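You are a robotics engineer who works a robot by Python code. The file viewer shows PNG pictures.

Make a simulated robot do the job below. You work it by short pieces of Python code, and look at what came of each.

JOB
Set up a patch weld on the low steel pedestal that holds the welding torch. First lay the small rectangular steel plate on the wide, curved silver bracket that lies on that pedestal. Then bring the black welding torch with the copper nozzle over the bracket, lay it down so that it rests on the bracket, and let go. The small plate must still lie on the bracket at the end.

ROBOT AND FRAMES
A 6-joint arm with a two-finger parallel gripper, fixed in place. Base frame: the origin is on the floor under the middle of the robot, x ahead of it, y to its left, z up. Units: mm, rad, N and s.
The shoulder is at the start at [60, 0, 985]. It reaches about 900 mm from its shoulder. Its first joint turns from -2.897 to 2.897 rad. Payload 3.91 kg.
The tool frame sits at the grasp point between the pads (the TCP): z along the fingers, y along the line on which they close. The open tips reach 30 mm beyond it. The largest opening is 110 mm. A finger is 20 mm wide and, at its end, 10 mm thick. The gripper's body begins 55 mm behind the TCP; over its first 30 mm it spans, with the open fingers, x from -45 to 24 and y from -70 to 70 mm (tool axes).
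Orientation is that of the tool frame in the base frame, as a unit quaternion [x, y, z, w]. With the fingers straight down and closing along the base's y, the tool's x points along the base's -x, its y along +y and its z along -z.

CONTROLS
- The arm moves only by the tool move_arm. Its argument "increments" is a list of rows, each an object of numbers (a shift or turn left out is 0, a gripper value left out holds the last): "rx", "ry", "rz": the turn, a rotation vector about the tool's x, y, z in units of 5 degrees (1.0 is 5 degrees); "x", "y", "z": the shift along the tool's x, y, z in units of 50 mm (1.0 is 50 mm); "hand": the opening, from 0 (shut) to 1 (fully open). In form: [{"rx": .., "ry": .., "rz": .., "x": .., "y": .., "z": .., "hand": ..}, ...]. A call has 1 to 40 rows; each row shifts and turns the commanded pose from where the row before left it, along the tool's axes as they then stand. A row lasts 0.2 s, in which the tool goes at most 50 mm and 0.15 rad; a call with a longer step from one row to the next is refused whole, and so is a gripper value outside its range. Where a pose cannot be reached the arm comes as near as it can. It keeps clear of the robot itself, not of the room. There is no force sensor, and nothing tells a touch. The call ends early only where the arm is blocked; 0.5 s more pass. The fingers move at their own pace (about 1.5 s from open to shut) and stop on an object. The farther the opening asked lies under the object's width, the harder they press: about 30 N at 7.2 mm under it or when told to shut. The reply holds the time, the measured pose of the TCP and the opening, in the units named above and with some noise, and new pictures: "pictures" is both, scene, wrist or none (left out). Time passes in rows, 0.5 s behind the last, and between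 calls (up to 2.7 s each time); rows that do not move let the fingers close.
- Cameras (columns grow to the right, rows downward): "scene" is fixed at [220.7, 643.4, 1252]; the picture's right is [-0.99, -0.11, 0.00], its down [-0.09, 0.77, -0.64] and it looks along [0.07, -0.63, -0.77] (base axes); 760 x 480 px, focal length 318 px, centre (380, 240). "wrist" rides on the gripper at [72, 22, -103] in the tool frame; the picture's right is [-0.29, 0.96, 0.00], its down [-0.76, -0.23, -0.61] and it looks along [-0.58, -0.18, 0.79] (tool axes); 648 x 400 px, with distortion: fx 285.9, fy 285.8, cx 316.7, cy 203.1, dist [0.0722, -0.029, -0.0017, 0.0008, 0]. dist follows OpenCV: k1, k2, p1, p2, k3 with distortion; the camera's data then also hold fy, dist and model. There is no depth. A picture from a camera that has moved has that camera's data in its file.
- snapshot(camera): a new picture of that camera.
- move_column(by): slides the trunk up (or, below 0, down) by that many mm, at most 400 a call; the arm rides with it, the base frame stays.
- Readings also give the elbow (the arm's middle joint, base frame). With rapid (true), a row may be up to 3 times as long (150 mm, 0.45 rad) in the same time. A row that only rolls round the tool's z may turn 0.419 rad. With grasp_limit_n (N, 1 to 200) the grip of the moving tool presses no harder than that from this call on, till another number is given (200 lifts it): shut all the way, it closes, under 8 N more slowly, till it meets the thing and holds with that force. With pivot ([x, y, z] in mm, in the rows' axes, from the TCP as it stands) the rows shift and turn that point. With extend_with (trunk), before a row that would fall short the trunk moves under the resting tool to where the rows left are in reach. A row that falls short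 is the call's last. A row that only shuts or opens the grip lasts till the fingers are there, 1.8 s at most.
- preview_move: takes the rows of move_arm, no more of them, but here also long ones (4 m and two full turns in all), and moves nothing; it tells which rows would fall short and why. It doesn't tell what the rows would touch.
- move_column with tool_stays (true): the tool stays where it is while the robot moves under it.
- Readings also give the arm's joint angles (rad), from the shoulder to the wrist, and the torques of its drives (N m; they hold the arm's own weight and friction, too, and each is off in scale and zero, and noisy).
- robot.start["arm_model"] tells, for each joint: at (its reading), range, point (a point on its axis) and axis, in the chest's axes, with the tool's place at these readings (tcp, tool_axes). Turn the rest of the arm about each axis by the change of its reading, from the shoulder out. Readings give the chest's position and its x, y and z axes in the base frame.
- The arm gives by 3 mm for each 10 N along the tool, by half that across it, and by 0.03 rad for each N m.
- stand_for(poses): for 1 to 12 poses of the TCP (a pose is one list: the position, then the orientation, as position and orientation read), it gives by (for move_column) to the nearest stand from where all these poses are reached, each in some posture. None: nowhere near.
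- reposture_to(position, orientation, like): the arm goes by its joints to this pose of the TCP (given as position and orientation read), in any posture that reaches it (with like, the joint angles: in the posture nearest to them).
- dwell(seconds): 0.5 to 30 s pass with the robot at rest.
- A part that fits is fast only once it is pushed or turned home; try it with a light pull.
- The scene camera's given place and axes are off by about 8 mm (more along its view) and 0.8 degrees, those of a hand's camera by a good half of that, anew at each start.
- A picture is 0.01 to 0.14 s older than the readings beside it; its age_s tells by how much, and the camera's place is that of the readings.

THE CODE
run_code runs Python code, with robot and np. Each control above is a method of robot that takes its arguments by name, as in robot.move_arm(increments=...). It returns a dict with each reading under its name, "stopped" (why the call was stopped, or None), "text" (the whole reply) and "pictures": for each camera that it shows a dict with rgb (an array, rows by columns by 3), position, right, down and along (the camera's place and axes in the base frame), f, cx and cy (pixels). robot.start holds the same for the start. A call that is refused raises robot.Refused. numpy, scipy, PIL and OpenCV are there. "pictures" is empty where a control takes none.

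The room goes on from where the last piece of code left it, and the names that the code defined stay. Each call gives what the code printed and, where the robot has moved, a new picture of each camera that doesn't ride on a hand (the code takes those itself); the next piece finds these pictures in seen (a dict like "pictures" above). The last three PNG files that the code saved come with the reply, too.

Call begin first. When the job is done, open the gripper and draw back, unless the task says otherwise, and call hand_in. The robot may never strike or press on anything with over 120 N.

Request:
begin()

```text
The code runs in /workdir/runs/start0.
time: 0.0
position: [407.3, 236.6, 983.1]
orientation: [0.0, 1.0, -0.001, 0.0]
gripper_width: 110.2
joint angles: [-0.597, 0.398, 0.0, 1.522, 0.0, 1.222, 0.597]
joint torques: [-0.08, -11.58, 0.28, -5.92, 0.05, -0.03, -0.08]
elbow: [152.4, 65.0, 1333.3]
trunk travel left (down, up): [-425.0, 165.0]
chest position: [-0.2, 0.5, 985.3]
chest axes: [[1.0, -0.0004, -0.0004], [0.0004, 1.0, -0.0009], [0.0004, 0.0009, 1.0]]
at 0 s; pictures: scene
```

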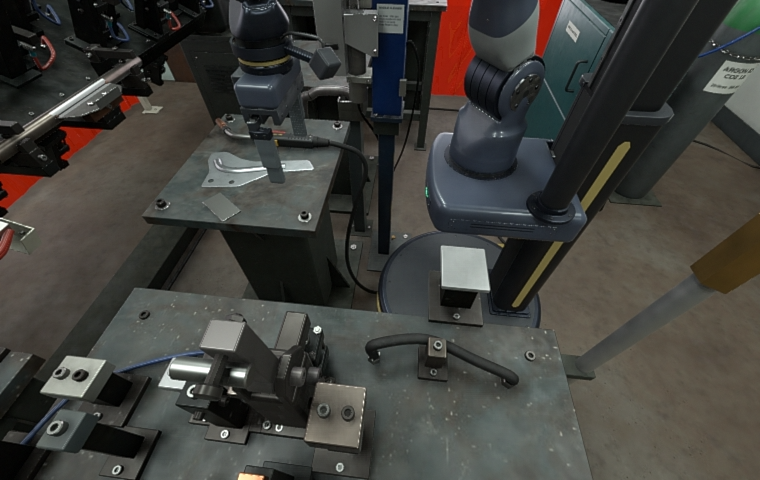

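```python
from PIL import Image
import cv2, json
print({k:v for k,v in robot.start.items() if k not in('pictures',)})
r=robot.snapshot(camera='wrist')
p=r['pictures']['wrist']
print({k:v for k,v in p.items() if k!='rgb'})
Image.fromarray(p['rgb']).resize((1296,800),Image.LANCZOS).save('w.png')
s=robot.start['pictures']['scene']
print({k:v for k,v in s.items() if k!='rgb'})
Image.fromarray(s['rgb']).crop((130,80,400,320)).resize((1080,960),Image.LANCZOS).save('s.png')
```

```text
{'stopped': None, 'text': 'time: 0.0\nposition: [407.3, 236.6, 983.1]\norientation: [0.0, 1.0, -0.001, 0.0]\ngripper_width: 110.2\njoint angles: [-0.597, 0.398, 0.0, 1.522, 0.0, 1.222, 0.597]\njoint torques: [-0.08, -11.58, 0.28, -5.92, 0.05, -0.03, -0.08]\nelbow: [152.4, 65.0, 1333.3]\ntrunk travel left (down, up): [-425.0, 165.0]\nchest position: [-0.2, 0.5, 985.3]\nchest axes: [[1.0, -0.0004, -0.0004], [0.0004, 1.0, -0.0009], [0.0004, 0.0009, 1.0]]', 'time': 0.0, 'position': [407.3, 236.6, 983.1], 'orientation': [0.0, 1.0, -0.001, 0.0], 'gripper_width': 110.2, 'joint angles': [-0.597, 0.398, 0.0, 1.522, 0.0, 1.222, 0.597], 'joint torques': [-0.08, -11.58, 0.28, -5.92, 0.05, -0.03, -0.08], 'elbow': [152.4, 65.0, 1333.3], 'trunk travel left (down, up)': [-425.0, 165.0], 'chest position': [-0.2, 0.5, 985.3], 'chest axes': [[1.0, -0.0004, -0.0004], [0.0004, 1.0, -0.0009], [0.0004, 0.0009, 1.0]], 'arm_model': {'at': [-0.5969, 0.39828, 0.0, 1.52245, 0.0, 1.22086, 0.59743], 'range': [[-2.86234, 2.86234], [-1.46608, 2.05949], [0.0, 0.0], [0.03491, 2.6529], [-2.86234, 2.86234], [-2.00713, 2.00713], [-3.00197, 3.00197]], 'point': [[59.6, -0.8, -165.4], [59.6, -0.9, 0.2], [94.5, 22.8, 100.9], [153.3, 62.5, 347.4], [228.3, 113.6, 282.5], [405.9, 234.3, 204.4], [405.9, 234.4, 134.4]], 'axis': [[0.0004, 0.0009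, -1.0], [-0.5621, 0.8271, 0.0005], [0.0, 0.0, 0.0], [-0.5621, 0.8271, 0.0005], [0.7771, 0.5284, -0.3419], [-0.5621, 0.827, 0.0005], [0.0005, 0.0009, -1.0]], 'slides': [False, False, False, False, False, False, False], 'tcp': [406.0, 234.5, -0.6], 'tool_axes': [[-1.0, 0.0004, -0.0005], [0.0004, 1.0, 0.0009], [0.0005, 0.0009, -1.0]]}}
{'position': array([ 334.4,  258.7, 1086.6]), 'right': array([ 2.906e-01,  9.568e-01, -5.000e-04]), 'down': array([ 0.7608, -0.2308,  0.6065]), 'along': array([ 0.5803, -0.1767, -0.7951]), 'f': 285.9, 'cx': 316.7, 'cy': 203.1, 'fy': 285.8, 'dist': array([ 0.0722, -0.029 , -0.0017,  0.0008,  0.    ]), 'model': 'radial', 'age_s': 0.101}
{'position': array([ 220.7,  643.4, 1252. ]), 'right': array([-0.9934, -0.1148,  0.    ]), 'down': array([-0.0885,  0.766 , -0.6367]), 'along': array([ 0.0731, -0.6324, -0.7711]), 'f': 318.1, 'cx': 380.0, 'cy': 240.0, 'age_s': 0.124}
at 0 s; pictures: w.png, s.png
```

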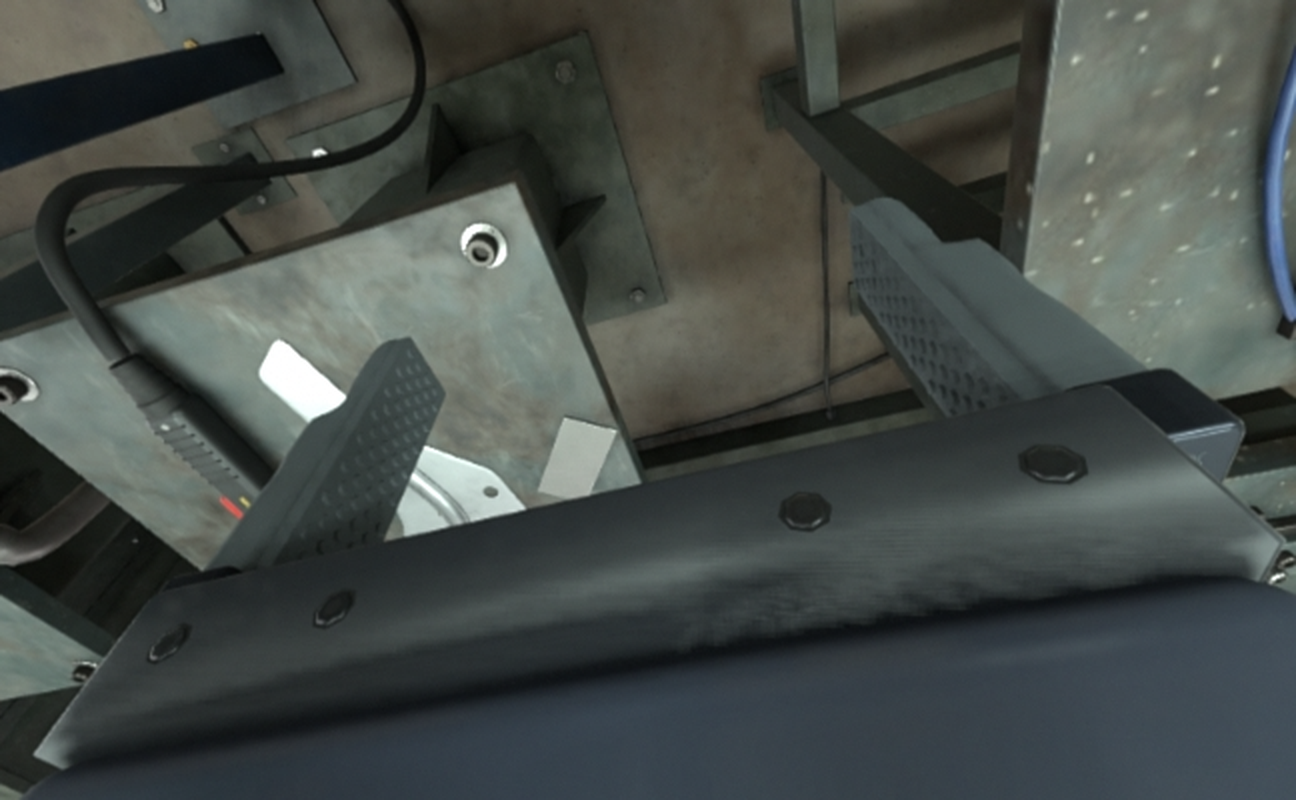

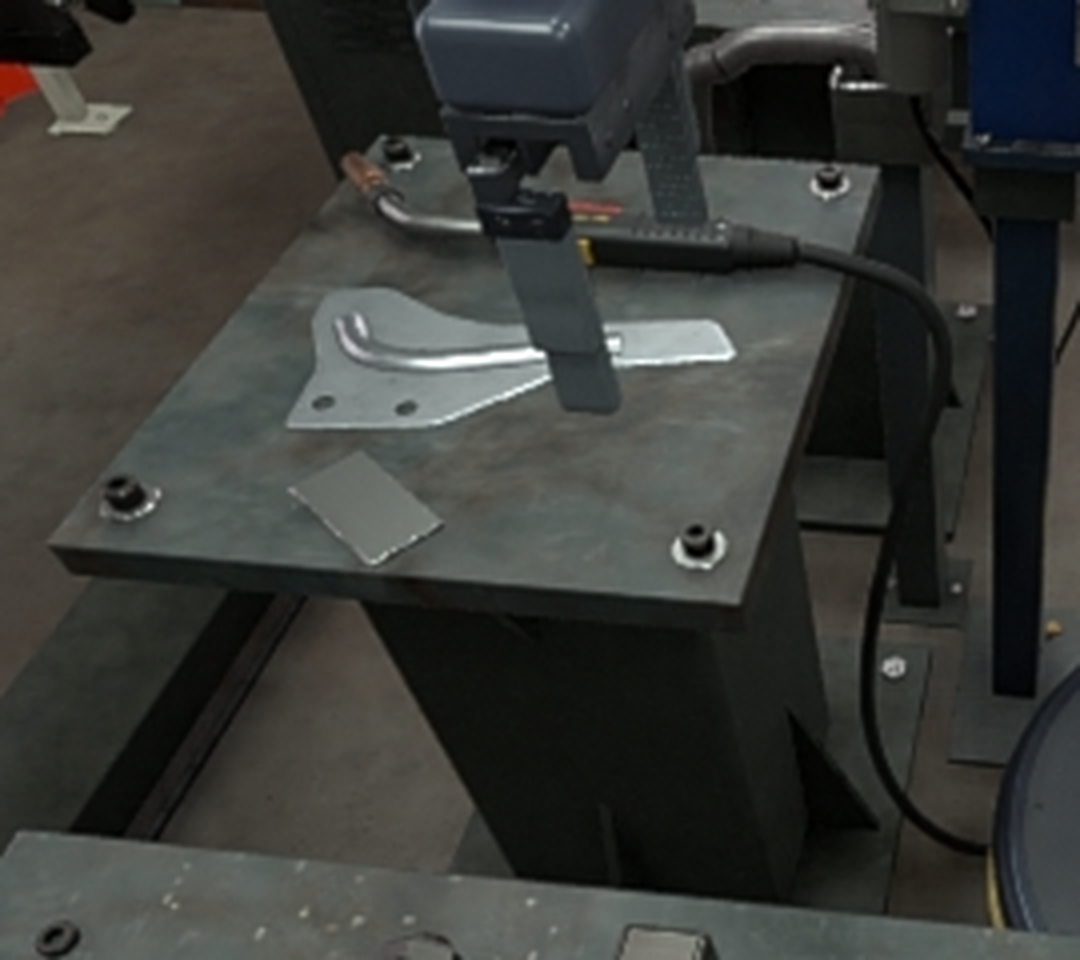

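```python
from scipy.spatial.transform import Rotation as Rot
np.set_printoptions(precision=1,suppress=True)
def ray(p,u,v):
    if 'dist' in p and p.get('dist') is not None:
        K=np.array([[p['f'],0,p['cx']],[0,p['fy'],p['cy']],[0,0,1]])
        x,y=cv2.undistortPoints(np.array([[[u,v]]],float),K,np.array(p['dist']))[0,0]
    else:
        x,y=(u-p['cx'])/p['f'],(v-p['cy'])/p['f']
    d=x*np.array(p['right'])+y*np.array(p['down'])+np.array(p['along'])
    return np.array(p['position'],float),d/np.linalg.norm(d)
def onz(p,u,v,z):
    o,d=ray(p,u,v); return o+d*(z-o[2])/d[2]
def tri(*obs):
    A=np.zeros((3,3));b=np.zeros(3);rs=[ray(*o) for o in obs]
    for o,d in rs:
        M=np.eye(3)-np.outer(d,d);A+=M;b+=M@o
    X=np.linalg.solve(A,b)
    return X,np.array([np.linalg.norm(np.cross(X-o,d)) for o,d in rs])
def proj(p,X):
    X=np.atleast_2d(X)-np.array(p['position'])
    c=np.stack([X@np.array(p['right']),X@np.array(p['down']),X@np.array(p['along'])],1)
    K=np.array([[p['f'],0,p['cx']],[0,p.get('fy',p['f']),p['cy']],[0,0,1]])
    return cv2.projectPoints(c,np.zeros(3),np.zeros(3),K,np.array(p.get('dist',np.zeros(5)),float))[0][:,0]
W0=p;S0=s
sz=lambda u,v:(S0,130+u/4-.4,80+v/4-.4)
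wz=lambda u,v:(W0,u/2-.25,v/2-.25)
print('corner',tri(sz(742,603),wz(515,182)))
print('bolt',tri(sz(699,535),wz(482,248)))
print('plate c',tri(sz(441,524),wz(566,417)))
print('plate c2',tri(sz(372,563),wz(616,431)))
print('bracket end',tri(sz(735,355),wz(280,340)))
print('torch rear',tri(sz(797,250),wz(125,365)))
```

```text
corner (array([435. , 141.5, 656.3]), array([6.3, 6.3]))
bolt (array([468.9, 102.5, 672.3]), array([7.3, 7.3]))
plate c (array([653.7,  93.2, 648.5]), array([5.4, 5.4]))
plate c2 (array([681.6, 135.6, 652.3]), array([5., 5.]))
bracket end (array([ 505.2, -114.8,  643.2]), array([7.5, 7.5]))
torch rear (array([ 486.4, -250.6,  649.7]), array([7.7, 7.7]))
at 0 s; pictures: none, as the robot has not moved
```

```python
state={'r':robot.start}
def cur():
    r=state['r']; return np.array(r['position'],float),Rot.from_quat(r['orientation'])
def Rdown(yaw_deg=0):
    return Rot.from_euler('z',yaw_deg,degrees=True)*Rot.from_quat([0,1,0,0])
def rows_to(P0,R0,P1,R1,step=30,astep=0.1,hand=None):
    P1=np.array(P1,float)
    dv=(R0.inv()*R1).as_rotvec()
    n=int(max(1,np.ceil(np.linalg.norm(P1-P0)/step),np.ceil(np.linalg.norm(dv)/astep)))
    rows=[]
    for i in range(n):
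        Ri=R0*Rot.from_rotvec(dv*i/n)
        d=Ri.inv().apply((P1-P0)/n)/50; a=dv/n/np.radians(5)
        row=dict(x=d[0],y=d[1],z=d[2],rx=a[0],ry=a[1],rz=a[2])
        if hand is not None: row['hand']=hand
        rows.append({k:float(v) for k,v in row.items()})
    return rows
def show(r):
    R=Rot.from_quat(r['orientation'])
    print('t',r['time'],'pos',r['position'],'ypr',(R*Rot.from_quat([0,1,0,0]).inv()).as_euler('zyx',degrees=True),'w',r['gripper_width'],'stop',r['stopped'],'tq',r['joint torques'])
def mv(rows,**kw):
    r=robot.move_arm(increments=rows,**kw); state['r']=r; show(r); return r
def goto(P,R=None,step=30,astep=0.1,hand=None,**kw):
    P0,R0=cur()
    if R is None: R=R0
    rows=rows_to(P0,R0,P,R,step,astep,hand)
    while len(rows)>40:
        r=mv(rows[:40],**kw); rows=rows[40:]
        if r['stopped']: return r
    return mv(rows,**kw)
def wpic(name=None,scale=2):
    r=robot.snapshot(camera='wrist'); p=r['pictures']['wrist']
    if 'position' in r: state['r']=r
    if name: Image.fromarray(p['rgb']).resize((648*scale,400*scale),Image.LANCZOS).save(name)
    return p
def crop(p,box,name,k=4):
    im=Image.fromarray(p['rgb']).crop(box); im.resize((im.width*k,im.height*k),Image.BICUBIC).save(name)
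r=goto([560,60,930],Rdown(0))
W1=wpic('w.png')
print(r['text'])
```

```text
t 2.8 pos [559.3, 59.3, 930.0] ypr [ 0.   0.1 -0.1] w 110.2 stop None tq [-0.77, -15.53, 0.31, -5.57, 0.07, -0.01, -0.03]
time: 2.8
position: [559.3, 59.3, 930.0]
orientation: [0.0, 1.0, -0.001, -0.001]
gripper_width: 110.2
joint angles: [-0.119, 0.665, 0.0, 1.29, -0.002, 1.187, 0.12]
joint torques: [-0.77, -15.53, 0.31, -5.57, 0.07, -0.01, -0.03]
elbow: [259.9, 24.6, 1291.1]
joints allow a turn about the tool's z of: [2.793, -3.142]
trunk travel left (down, up): [-425.0, 165.0]
chest position: [0.2, 0.2, 985.3]
chest axes: [[1.0, 0.0, -0.0008], [0.0, 1.0, -0.0006], [0.0008, 0.0006, 1.0]]
at 3 s; pictures: scene, w.png
```

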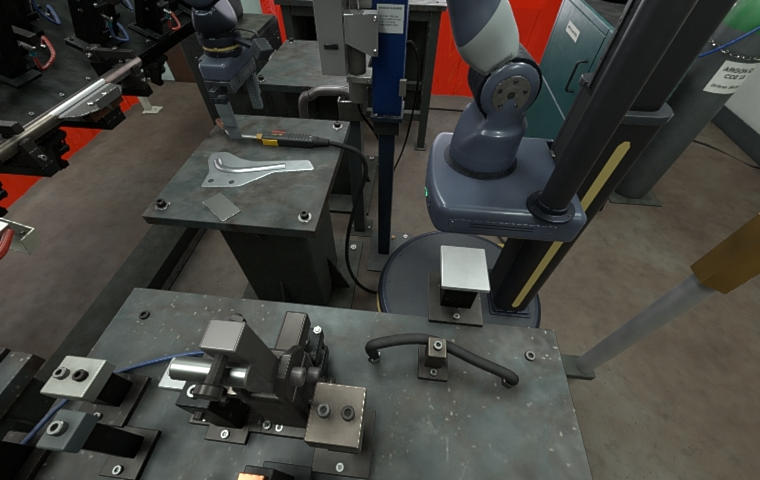

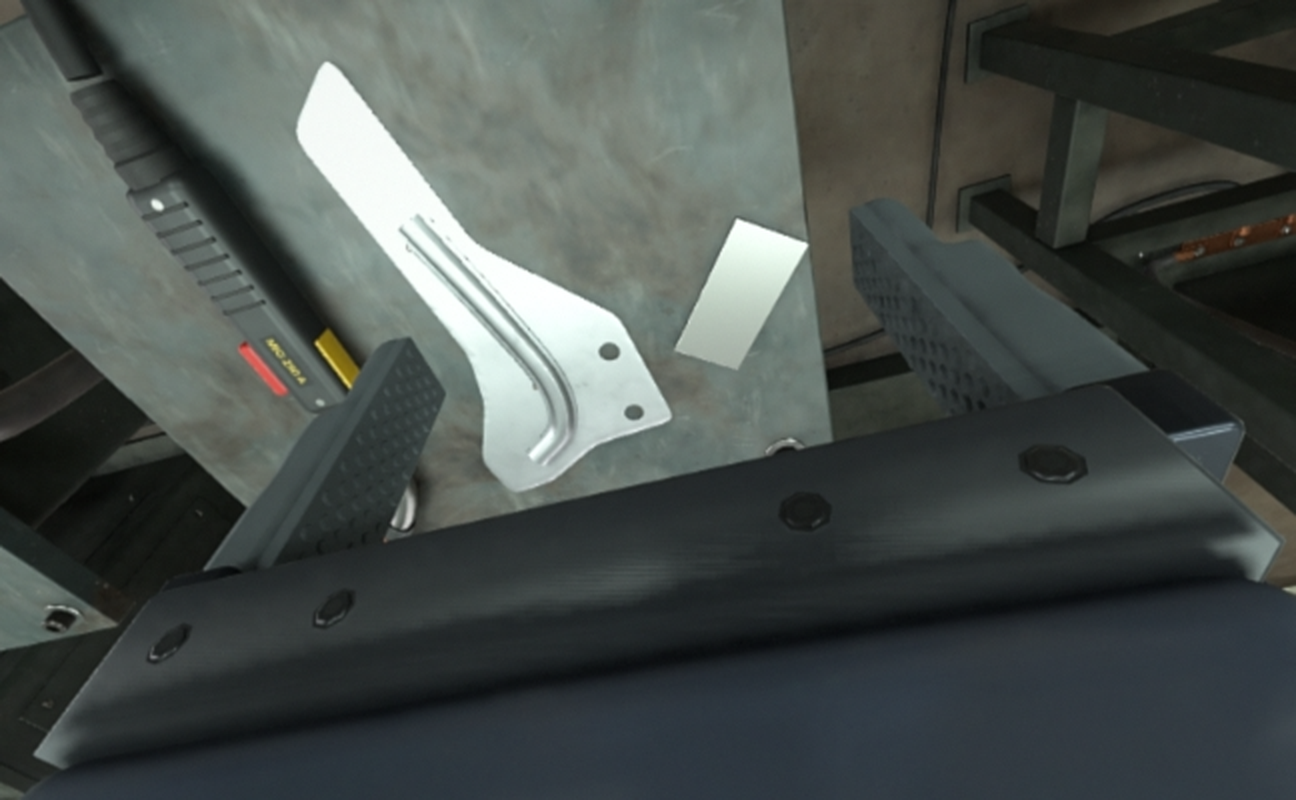

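```python
r=goto([660,60,820],Rdown(0))
W2=wpic('w2.png')
r=goto([680,-60,820],Rdown(0))
W3=wpic('w3.png')
r=goto([660,-190,820],Rdown(0))
W4=wpic('w4.png')
```

```text
t 4.2 pos [658.2, 59.3, 820.3] ypr [-0.1  0.2 -0.1] w 110.2 stop None tq [-0.64, -20.31, 0.16, -5.45, 0.08, -0.07, -0.02]
t 5.7 pos [681.0, -60.9, 819.1] ypr [ 0.  -0.5  0.1] w 110.2 stop None tq [-0.37, -21.7, 0.39, -5.7, -0.02, -0.12, -0.04]
t 7.1 pos [662.0, -185.6, 819.3] ypr [-0.1 -0.   0.1] w 110.2 stop None tq [-0.26, -21.72, 0.19, -5.65, 0.0, -0.11, -0.05]
at 7 s; pictures: scene, w2.png, w3.png, w4.png
```

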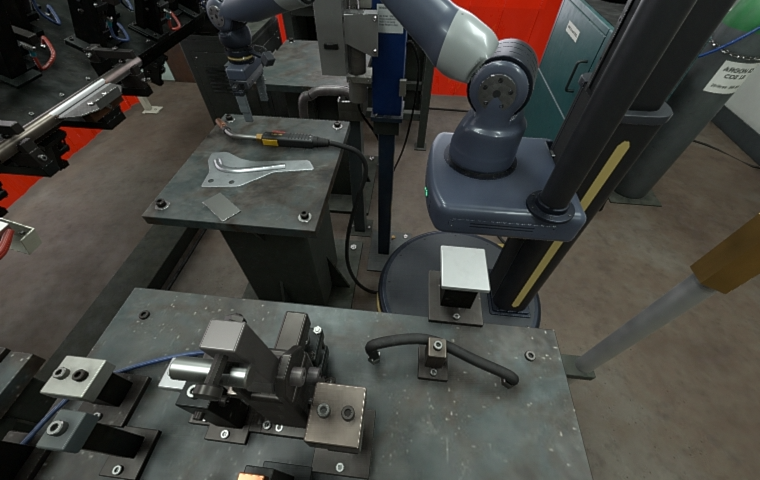

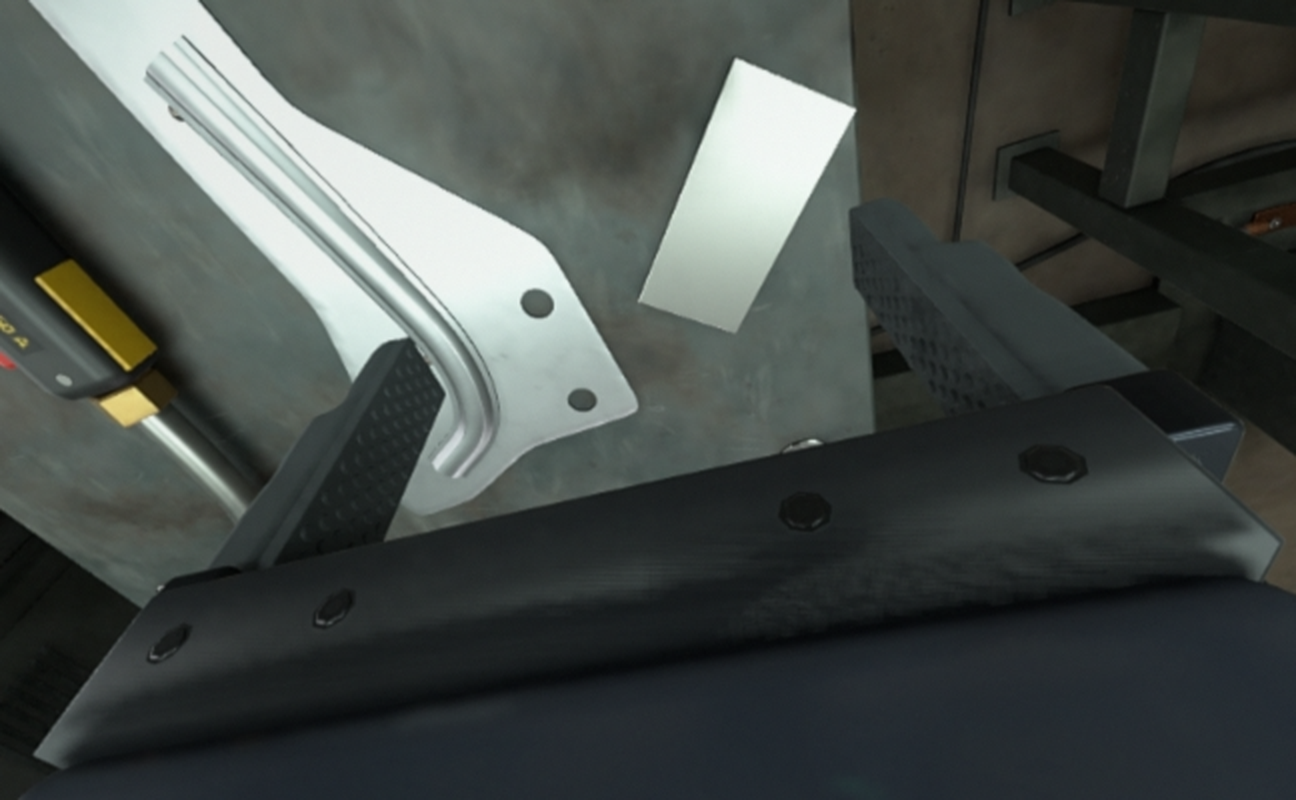

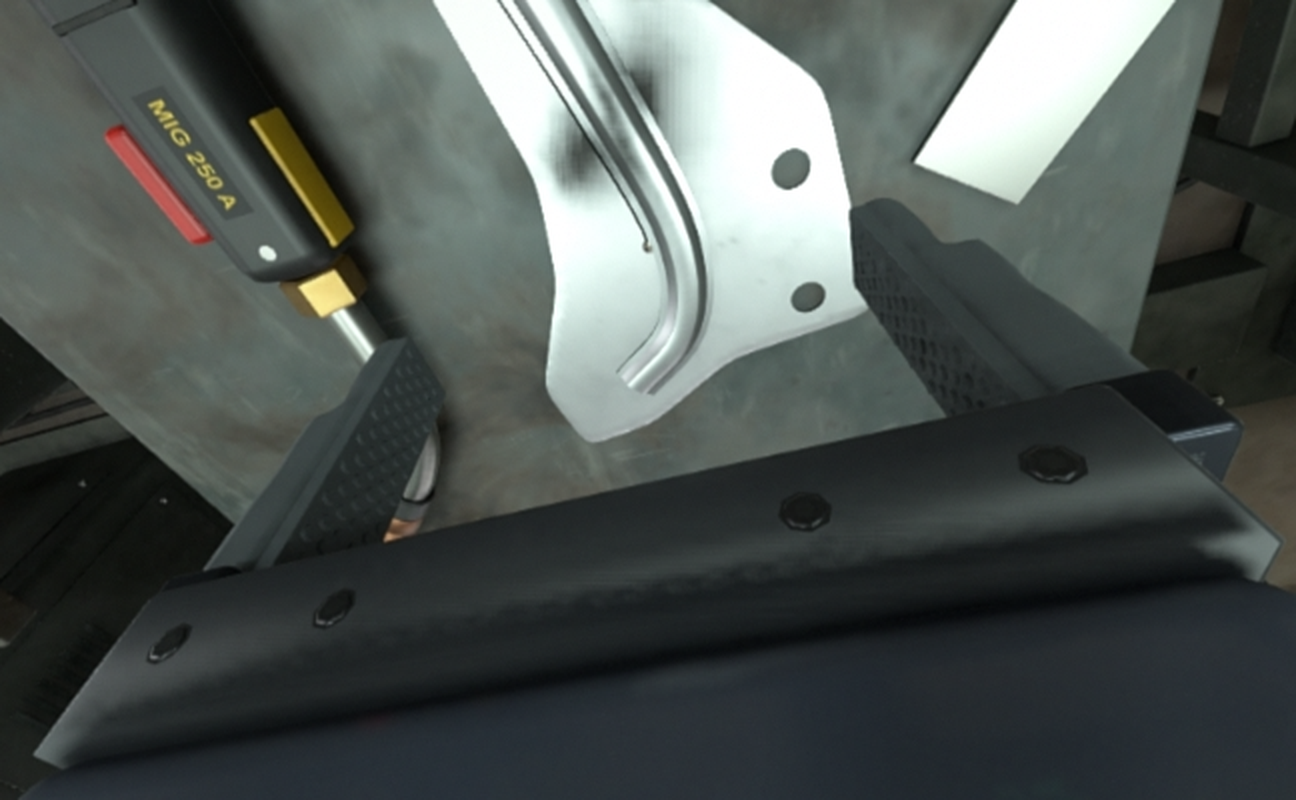

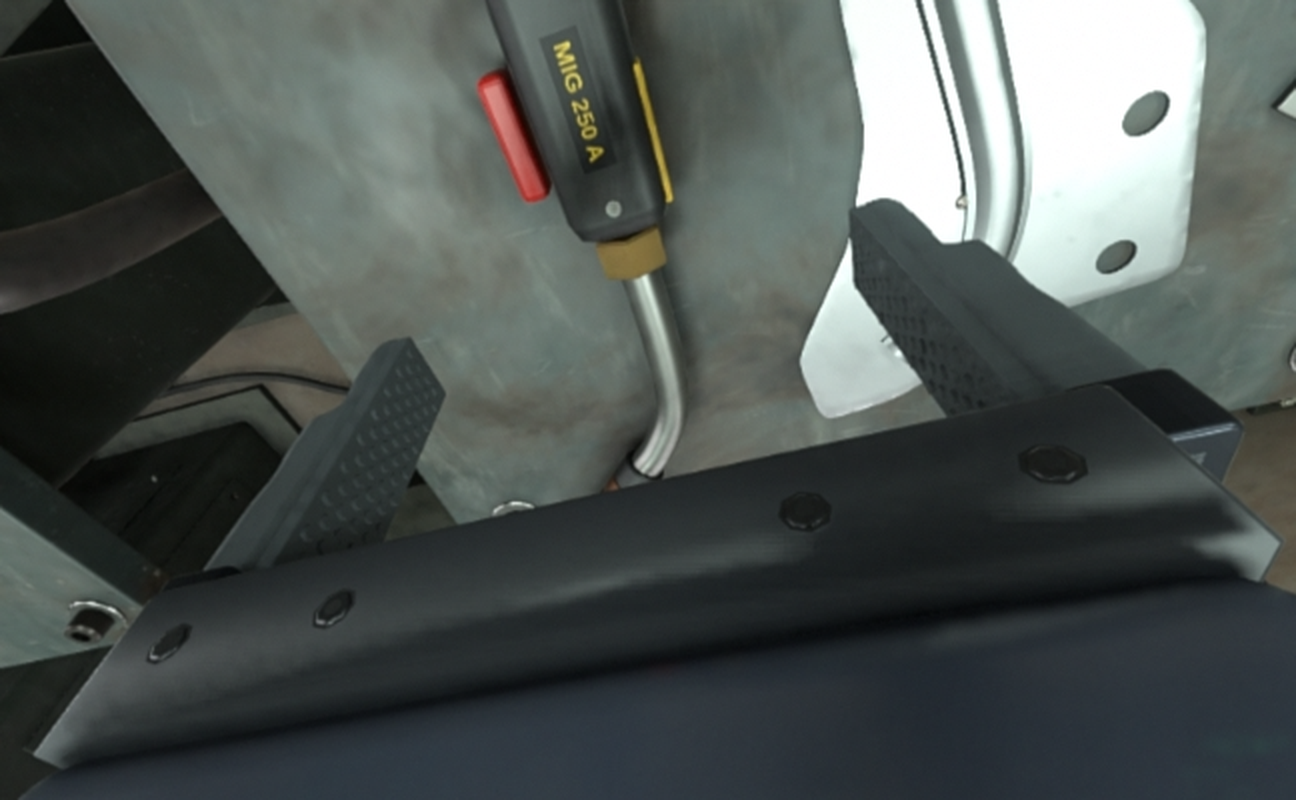

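```python
def z2(p,u,v): return (p,u/2-.25,v/2-.25)
print('A',tri(z2(W1,737,218),z2(W2,736,58),z2(W0,566,417)))
print('B',tri(z2(W1,808,244),z2(W2,856,108),z2(W0,616,431)))
print('C',tri(z2(W1,737,370),z2(W2,736,333),z2(W3,1018,204)))
print('D',tri(z2(W1,675,350),z2(W2,638,301),z2(W3,914,162),z2(W4,1275,106)))
print('h1',tri(z2(W1,609,351),z2(W2,537,302),z2(W3,791,168),z2(W4,1146,113)))
print('h2',tri(z2(W1,633,412),z2(W2,582,399),z2(W3,808,297),z2(W4,1116,256)))
print('screw',tri(z2(W1,319,402),z2(W2,64,380),z2(W3,267,254),z2(W4,614,209)))
r=goto([690,30,800],Rdown(60),astep=0.12)
W5=wpic('w5.png')
r=goto([690,50,800],Rdown(-60),astep=0.12)
W6=wpic('w6.png')
```

```text
A (array([623. , 106.1, 680.8]), array([1. , 0.4, 0.9]))
B (array([651.4, 145.1, 682.2]), array([0.6, 0.4, 0.2]))
C (array([730.8,  85.6, 684. ]), array([0.6, 0.6, 0.1]))
D (array([701.1,  46.3, 683.8]), array([0.6, 1. , 0.3, 0.6]))
h1 (array([688.7,   1.3, 683.7]), array([1. , 0.4, 0.3, 0.5]))
h2 (array([746.5,   1.8, 683.9]), array([1. , 0.5, 0.6, 0.3]))
screw (array([ 651.9, -191.8,  717.8]), array([1.8, 1. , 0.9, 0.9]))
t 9.4 pos [688.0, 27.2, 800.9] ypr [60.3  0.2  0.1] w 110.2 stop None tq [0.13, -21.63, 0.35, -5.72, 0.13, -0.09, -0.07]
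t 13.4 pos [690.6, 50.4, 798.4] ypr [-60.    0.3  -0.2] w 110.2 stop None tq [0.14, -21.93, 0.36, -5.95, 0.08, 0.04, -0.09]
at 13 s; pictures: scene, w5.png, w6.png
```

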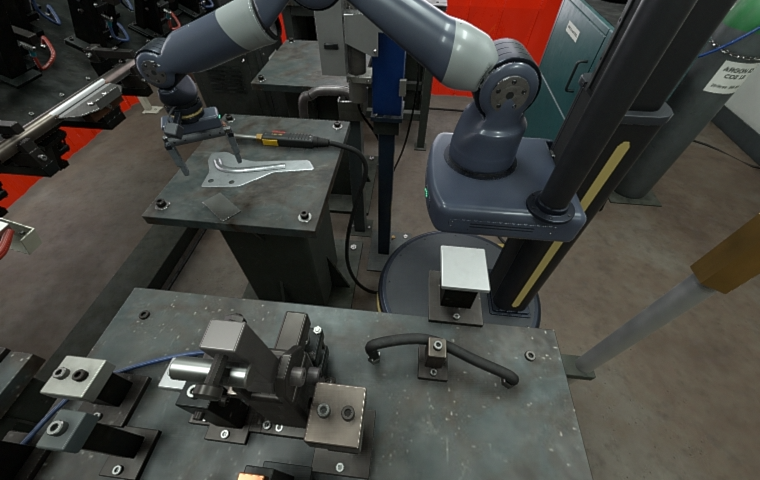

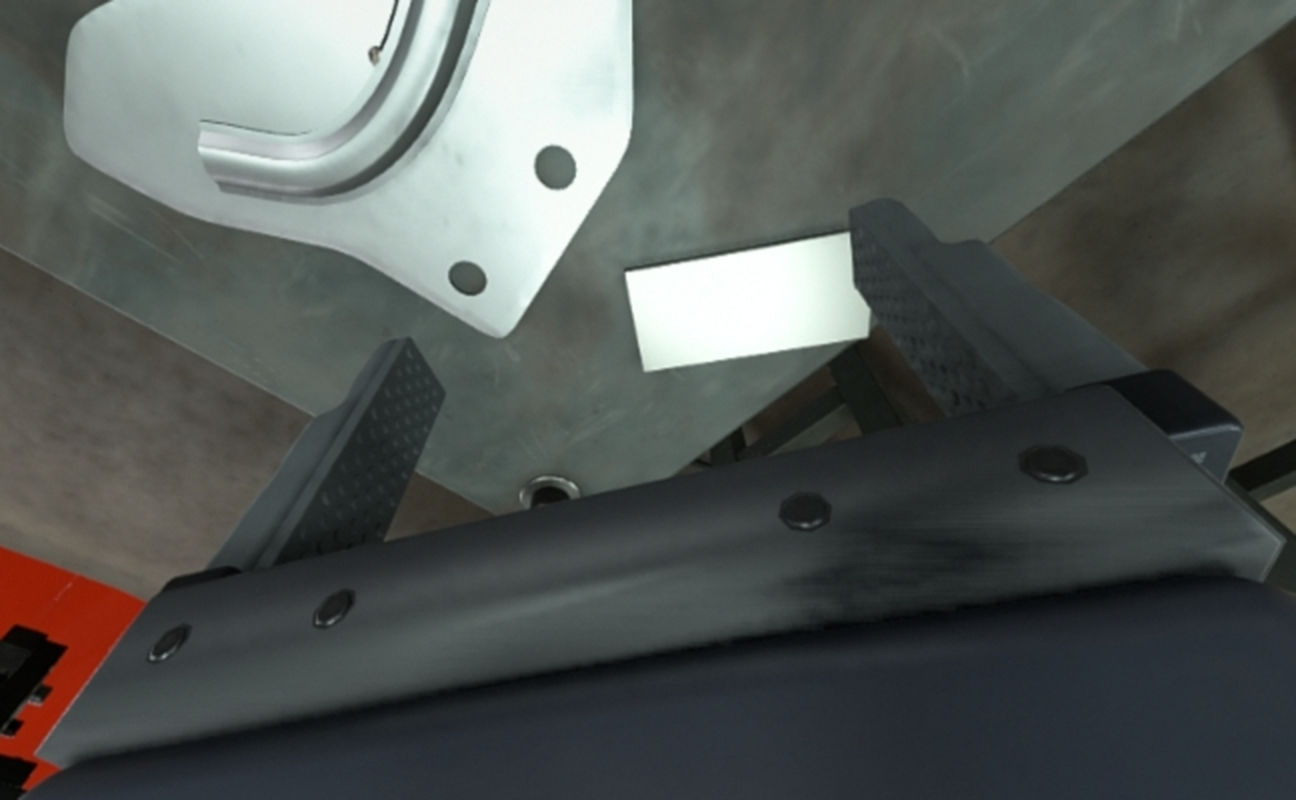

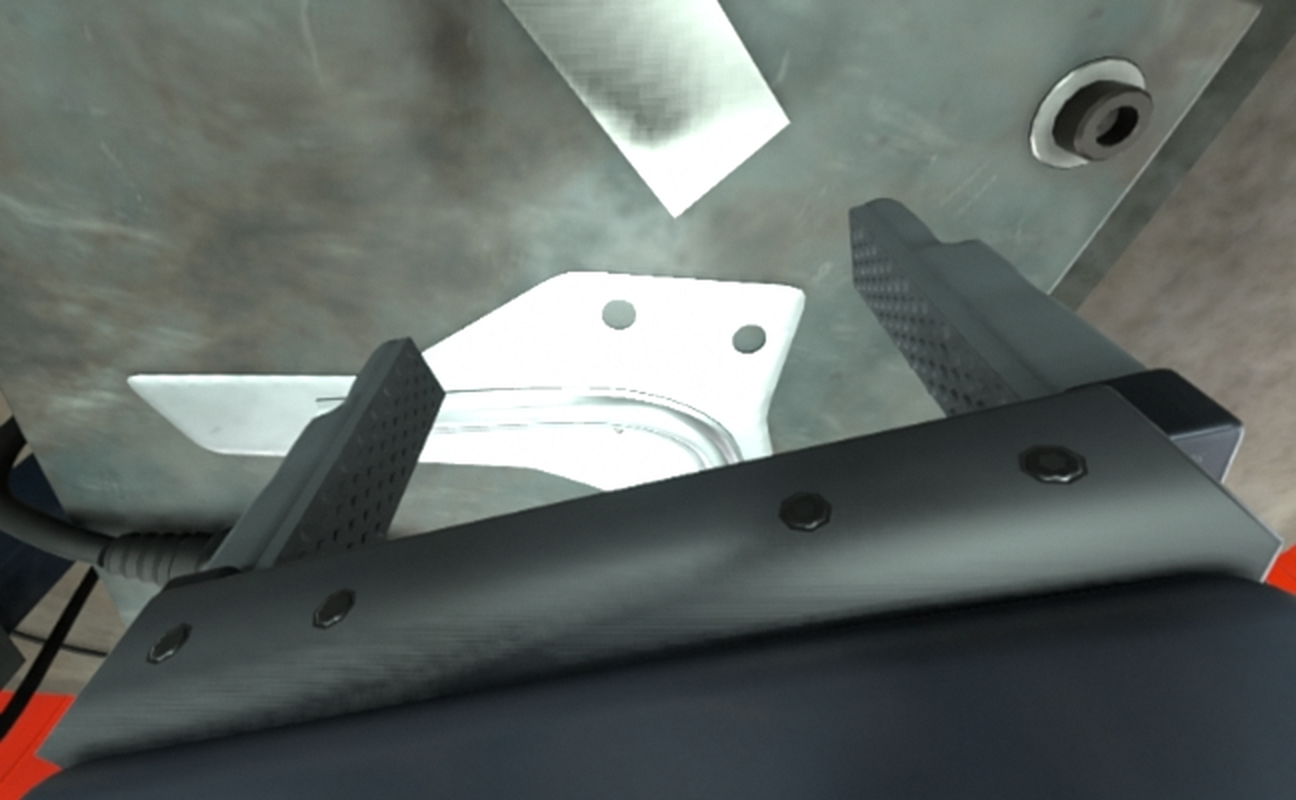

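```python
from scipy.optimize import least_squares
obs={
'A':[(W1,737,218),(W2,736,58),(W0,566,417)],
'B':[(W1,808,244),(W2,856,108),(W0,616,431)],
'C':[(W1,737,370),(W2,736,333),(W3,1018,204),(W5,645,372),(W6,790,122)],
'D':[(W1,675,350),(W2,638,301),(W3,914,162),(W4,1275,106),(W5,625,270),(W6,675,218)],
'h1':[(W1,609,351),(W2,537,302),(W3,791,168),(W4,1146,113),(W5,555,167),(W6,619,314),(W0,490,492)],
'h2':[(W1,633,412),(W2,582,399),(W3,808,297),(W4,1116,256),(W5,467,278),(W6,749,339)],
'screw':[(W1,319,402),(W2,64,380),(W3,267,254),(W4,614,209)],
'blob':[(W1,535,386),(W3,647,246),(W4,962,202),(W5,375,55),(W6,620,430)],
}
def corr(p,x):
    M=np.stack([p['right'],p['down'],p['along']],1)
    M2=M@Rot.from_rotvec(x[:3]).as_matrix()
    q=dict(p); q['right'],q['down'],q['along']=M2.T; q['position']=np.array(p['position'])+M@x[3:6]
    return q
names=list(obs)
def res(x):
    out=[]
    for i,n in enumerate(names):
        X=x[6+3*i:9+3*i]
        for p,u,v in obs[n]:
            out+=list((proj(corr(p,x),X)[0]-np.array([u/2-.25,v/2-.25]))/0.7)
    out+=list(x[:3]/0.008)+list(x[3:6]/4)
    return np.array(out)
x0=np.concatenate([np.zeros(6)]+[tri(*[z2(*o) for o in obs[n]])[0] for n in names])
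print('before',np.sqrt(np.mean(res(x0)[:-6]**2))*.7)
sol=least_squares(res,x0,x_scale=[.01]*3+[1]*(len(x0)-3))
print('after',np.sqrt(np.mean(res(sol.x)[:-6]**2))*.7)
cov=np.linalg.inv(sol.jac.T@sol.jac); sd=np.sqrt(np.diag(cov))
print(np.degrees(sol.x[:3]).round(2).tolist(),sol.x[3:6],np.degrees(sd[:3]),sd[3:6])
for i,n in enumerate(names): print(n,sol.x[6+3*i:9+3*i],sd[6+3*i:9+3*i])
CX=sol.x[:6]
```

```text
before 2.5087389085493887
after 0.7533243252773327
[-0.37, 0.32, 0.4] [1.  3.1 2.2] [0.1 0.1 0.1] [0.5 2.4 3.1]
A [629.3 107.3 682.5] [0.7 0.5 4.5]
B [658.  146.3 684.1] [0.9 0.7 4.5]
C [738.1  88.2 684.6] [0.4 0.3 4.1]
D [707.9  48.3 684.8] [0.3 0.3 4. ]
h1 [695.7   3.3 684.5] [0.3 0.3 4. ]
h2 [754.    3.9 684.5] [0.4 0.3 4. ]
screw [ 657.9 -190.6  717.4] [0.5 0.6 4. ]
blob [709.1 -59.  684.6] [0.4 0.3 4. ]
at 13 s; pictures: none, as the robot has not moved
```

```python
P,R=cur()
pts=np.array([[10,-55,30],[-10,-55,30],[10,55,30],[-10,55,30]])
print(proj(W6,P+R.apply(pts))*2+.5); print(proj(corr(W6,CX),P+R.apply(pts))*2+.5)
Rt=Rot.from_euler('y',-25,degrees=True)*Rdown(0)
print(Rt.apply([0,0,1]))
r=goto([660,60,790],Rt,astep=0.12)
W7=wpic('w7.png')
Rt=Rot.from_euler('y',25,degrees=True)*Rdown(0)
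r=goto([700,60,790],Rt,astep=0.12)
W8=wpic('w8.png')
```

```text
[[429.8 351.2]
 [464.6 407.4]
 [847.4 234.6]
 [852.6 308. ]]
[[418.6 336. ]
 [455.2 393.9]
 [842.4 212.6]
 [848.  288.8]]
[ 0.4  0.  -0.9]
t 15.7 pos [658.4, 59.5, 791.0] ypr [  0.2 -25.5   0.3] w 110.2 stop None tq [-0.89, -18.02, 0.05, -4.89, -0.03, -0.54, -0.06]
t 17.7 pos [694.5, 59.6, 789.7] ypr [-0.1 17.7 -0.2] w 110.2 stop None tq [-0.06, -23.25, 0.17, -6.69, 0.05, 0.38, -0.03]
at 18 s; pictures: scene, w7.png, w8.png
```

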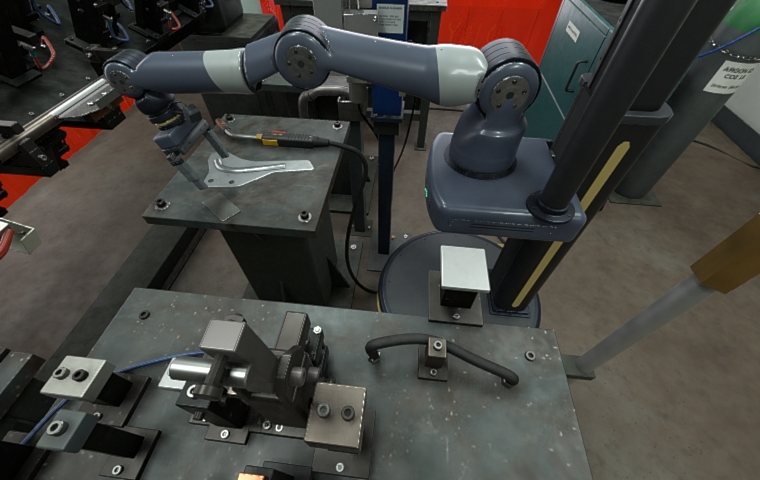

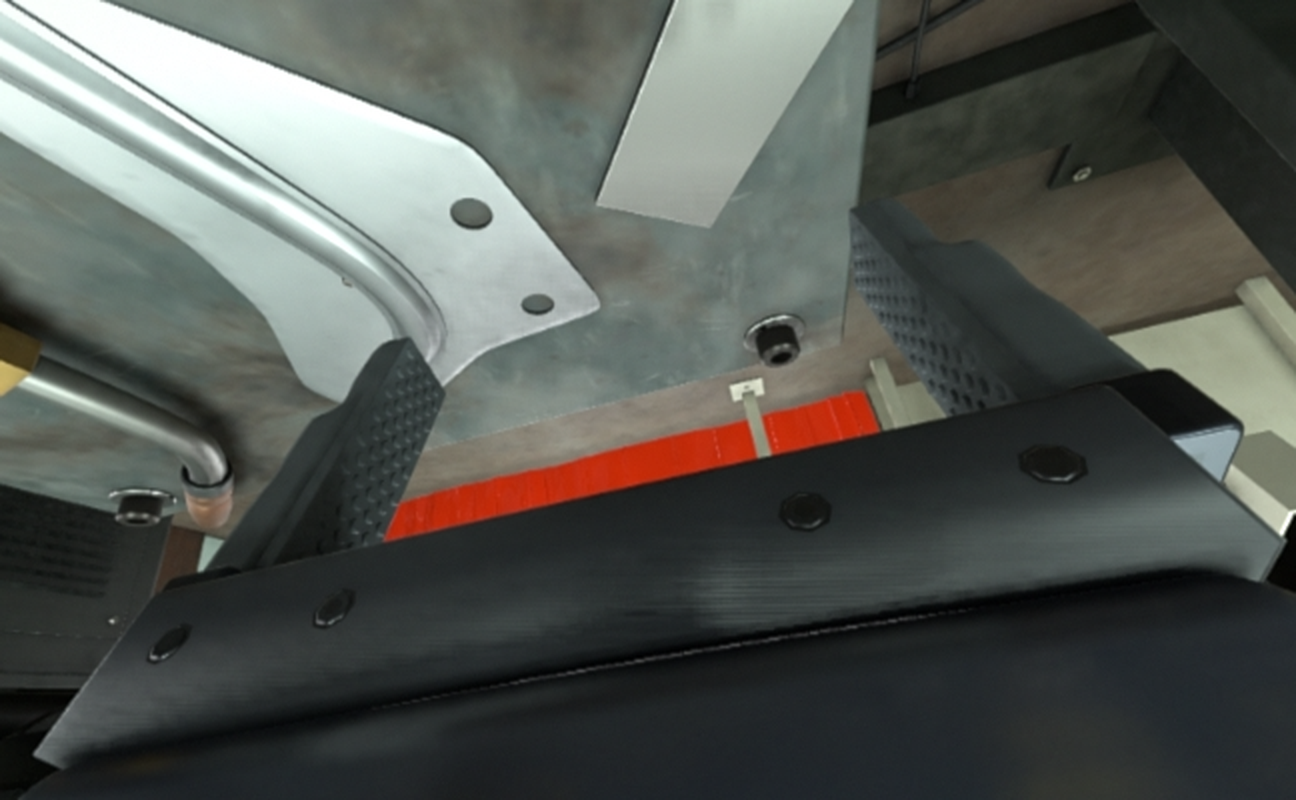

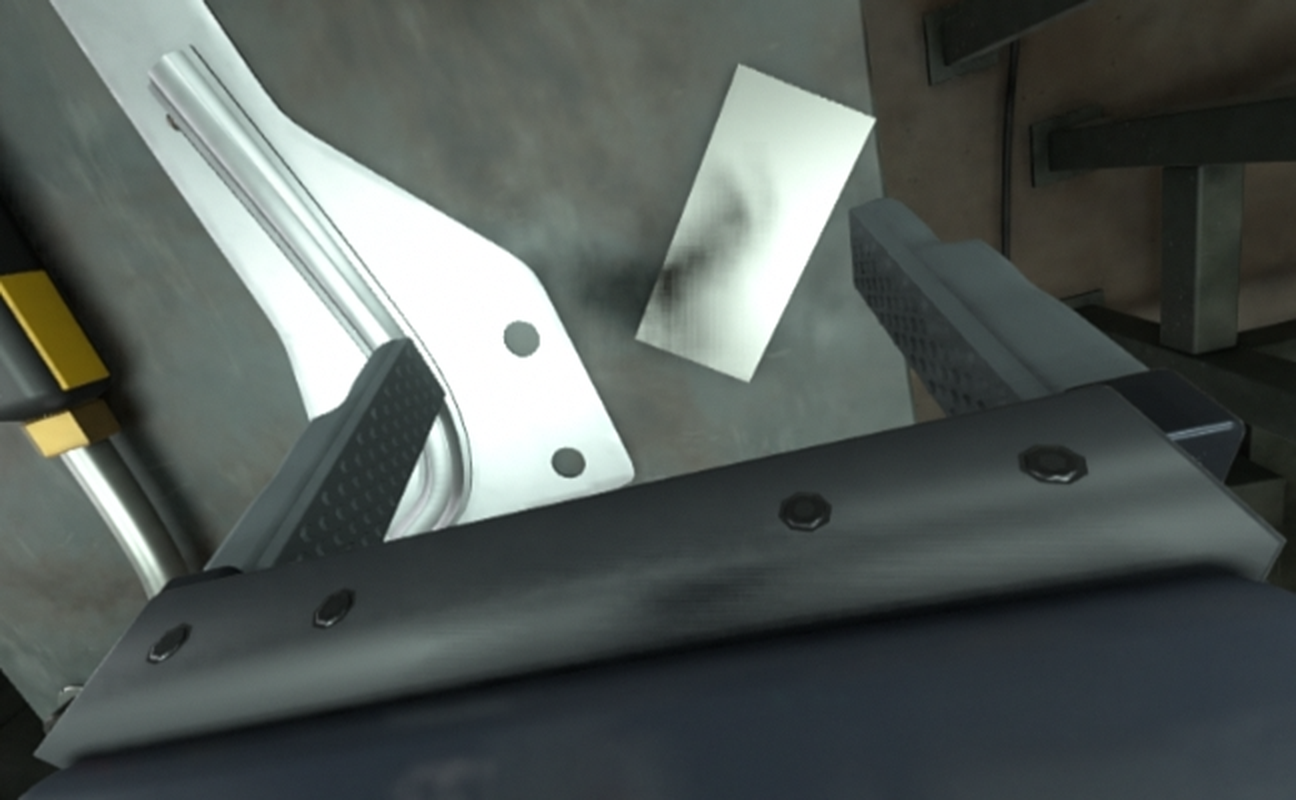

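```python
print(r['text'])
obs['A']+=[(W8,739,64)]; obs['B']+=[(W8,876,118)]
obs['C']+=[(W7,711,228),(W8,750,382)]; obs['D']+=[(W7,596,205),(W8,636,339)]
obs['h1']+=[(W7,472,213),(W8,521,338)]; obs['h2']+=[(W7,538,304),(W8,568,462)]; obs['blob']+=[(W7,347,282)]
sol=least_squares(res,sol.x,x_scale=[.01]*3+[1]*(len(x0)-3))
print('after',np.sqrt(np.mean(res(sol.x)[:-6]**2))*.7)
cov=np.linalg.inv(sol.jac.T@sol.jac); sd=np.sqrt(np.diag(cov))
print(np.degrees(sol.x[:3]).round(2).tolist(),sol.x[3:6],np.degrees(sd[:3]),sd[3:6])
for i,n in enumerate(names): print(n,sol.x[6+3*i:9+3*i],sd[6+3*i:9+3*i])
CX=sol.x[:6]
P,R=cur()
print(proj(corr(W8,CX),P+R.apply(pts))*2+.5)
r=goto([670,80,790],Rdown(-37),astep=0.12)
W9=wpic('w9.png')
crop(W9,(150,80,480,260),'c.png',4)
```

```text
time: 17.7
position: [694.5, 59.6, 789.7]
orientation: [0.001, 0.988, -0.002, -0.154]
gripper_width: 110.2
joint angles: [-0.086, 1.536, 0.0, 0.066, 0.024, 1.847, 0.091]
joint torques: [-0.06, -23.25, 0.17, -6.69, 0.05, 0.38, -0.03]
elbow: [423.7, 30.5, 1029.1]
out of reach, approached as far as the arm can: row 8 (row 8: joint 3 at its end (1 is at the shoulder); short by 6.0 mm and 0.105 rad)
joints allow a turn about the tool's z of: [2.793, -2.967]
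trunk travel left (down, up): [-425.0, 165.0]
chest position: [1.0, 1.0, 983.9]
chest axes: [[1.0, 0.0, -0.0015], [0.0, 1.0, -0.0006], [0.0015, 0.0006, 1.0]]
after 0.8536582854952489
[-0.41, 0.51, 0.51] [-0.2  3.7  1.2] [0.1 0.1 0.1] [0.5 0.6 0.5]
A [629.2 107.8 684.4] [0.4 0.4 1.3]
B [658.2 147.2 685.6] [0.5 0.5 1.4]
C [738.2  88.4 686. ] [0.4 0.3 0.8]
D [708.1  48.6 686.2] [0.3 0.3 0.7]
h1 [696.    3.6 685.2] [0.3 0.3 0.6]
h2 [754.3   4.1 685.5] [0.4 0.3 0.7]
screw [ 657.9 -191.1  717.8] [0.4 0.6 1. ]
blob [709.2 -59.  685.7] [0.4 0.3 0.8]
[[416.  335.8]
 [452.6 393.5]
 [837.6 212.7]
 [843.5 288.5]]
t 19.5 pos [669.6, 80.8, 790.5] ypr [-37.1   0.4   0.4] w 110.2 stop None tq [0.14, -21.49, 0.14, -5.43, 0.1, 0.08, -0.11]
at 20 s; pictures: scene, w9.png, c.png
```

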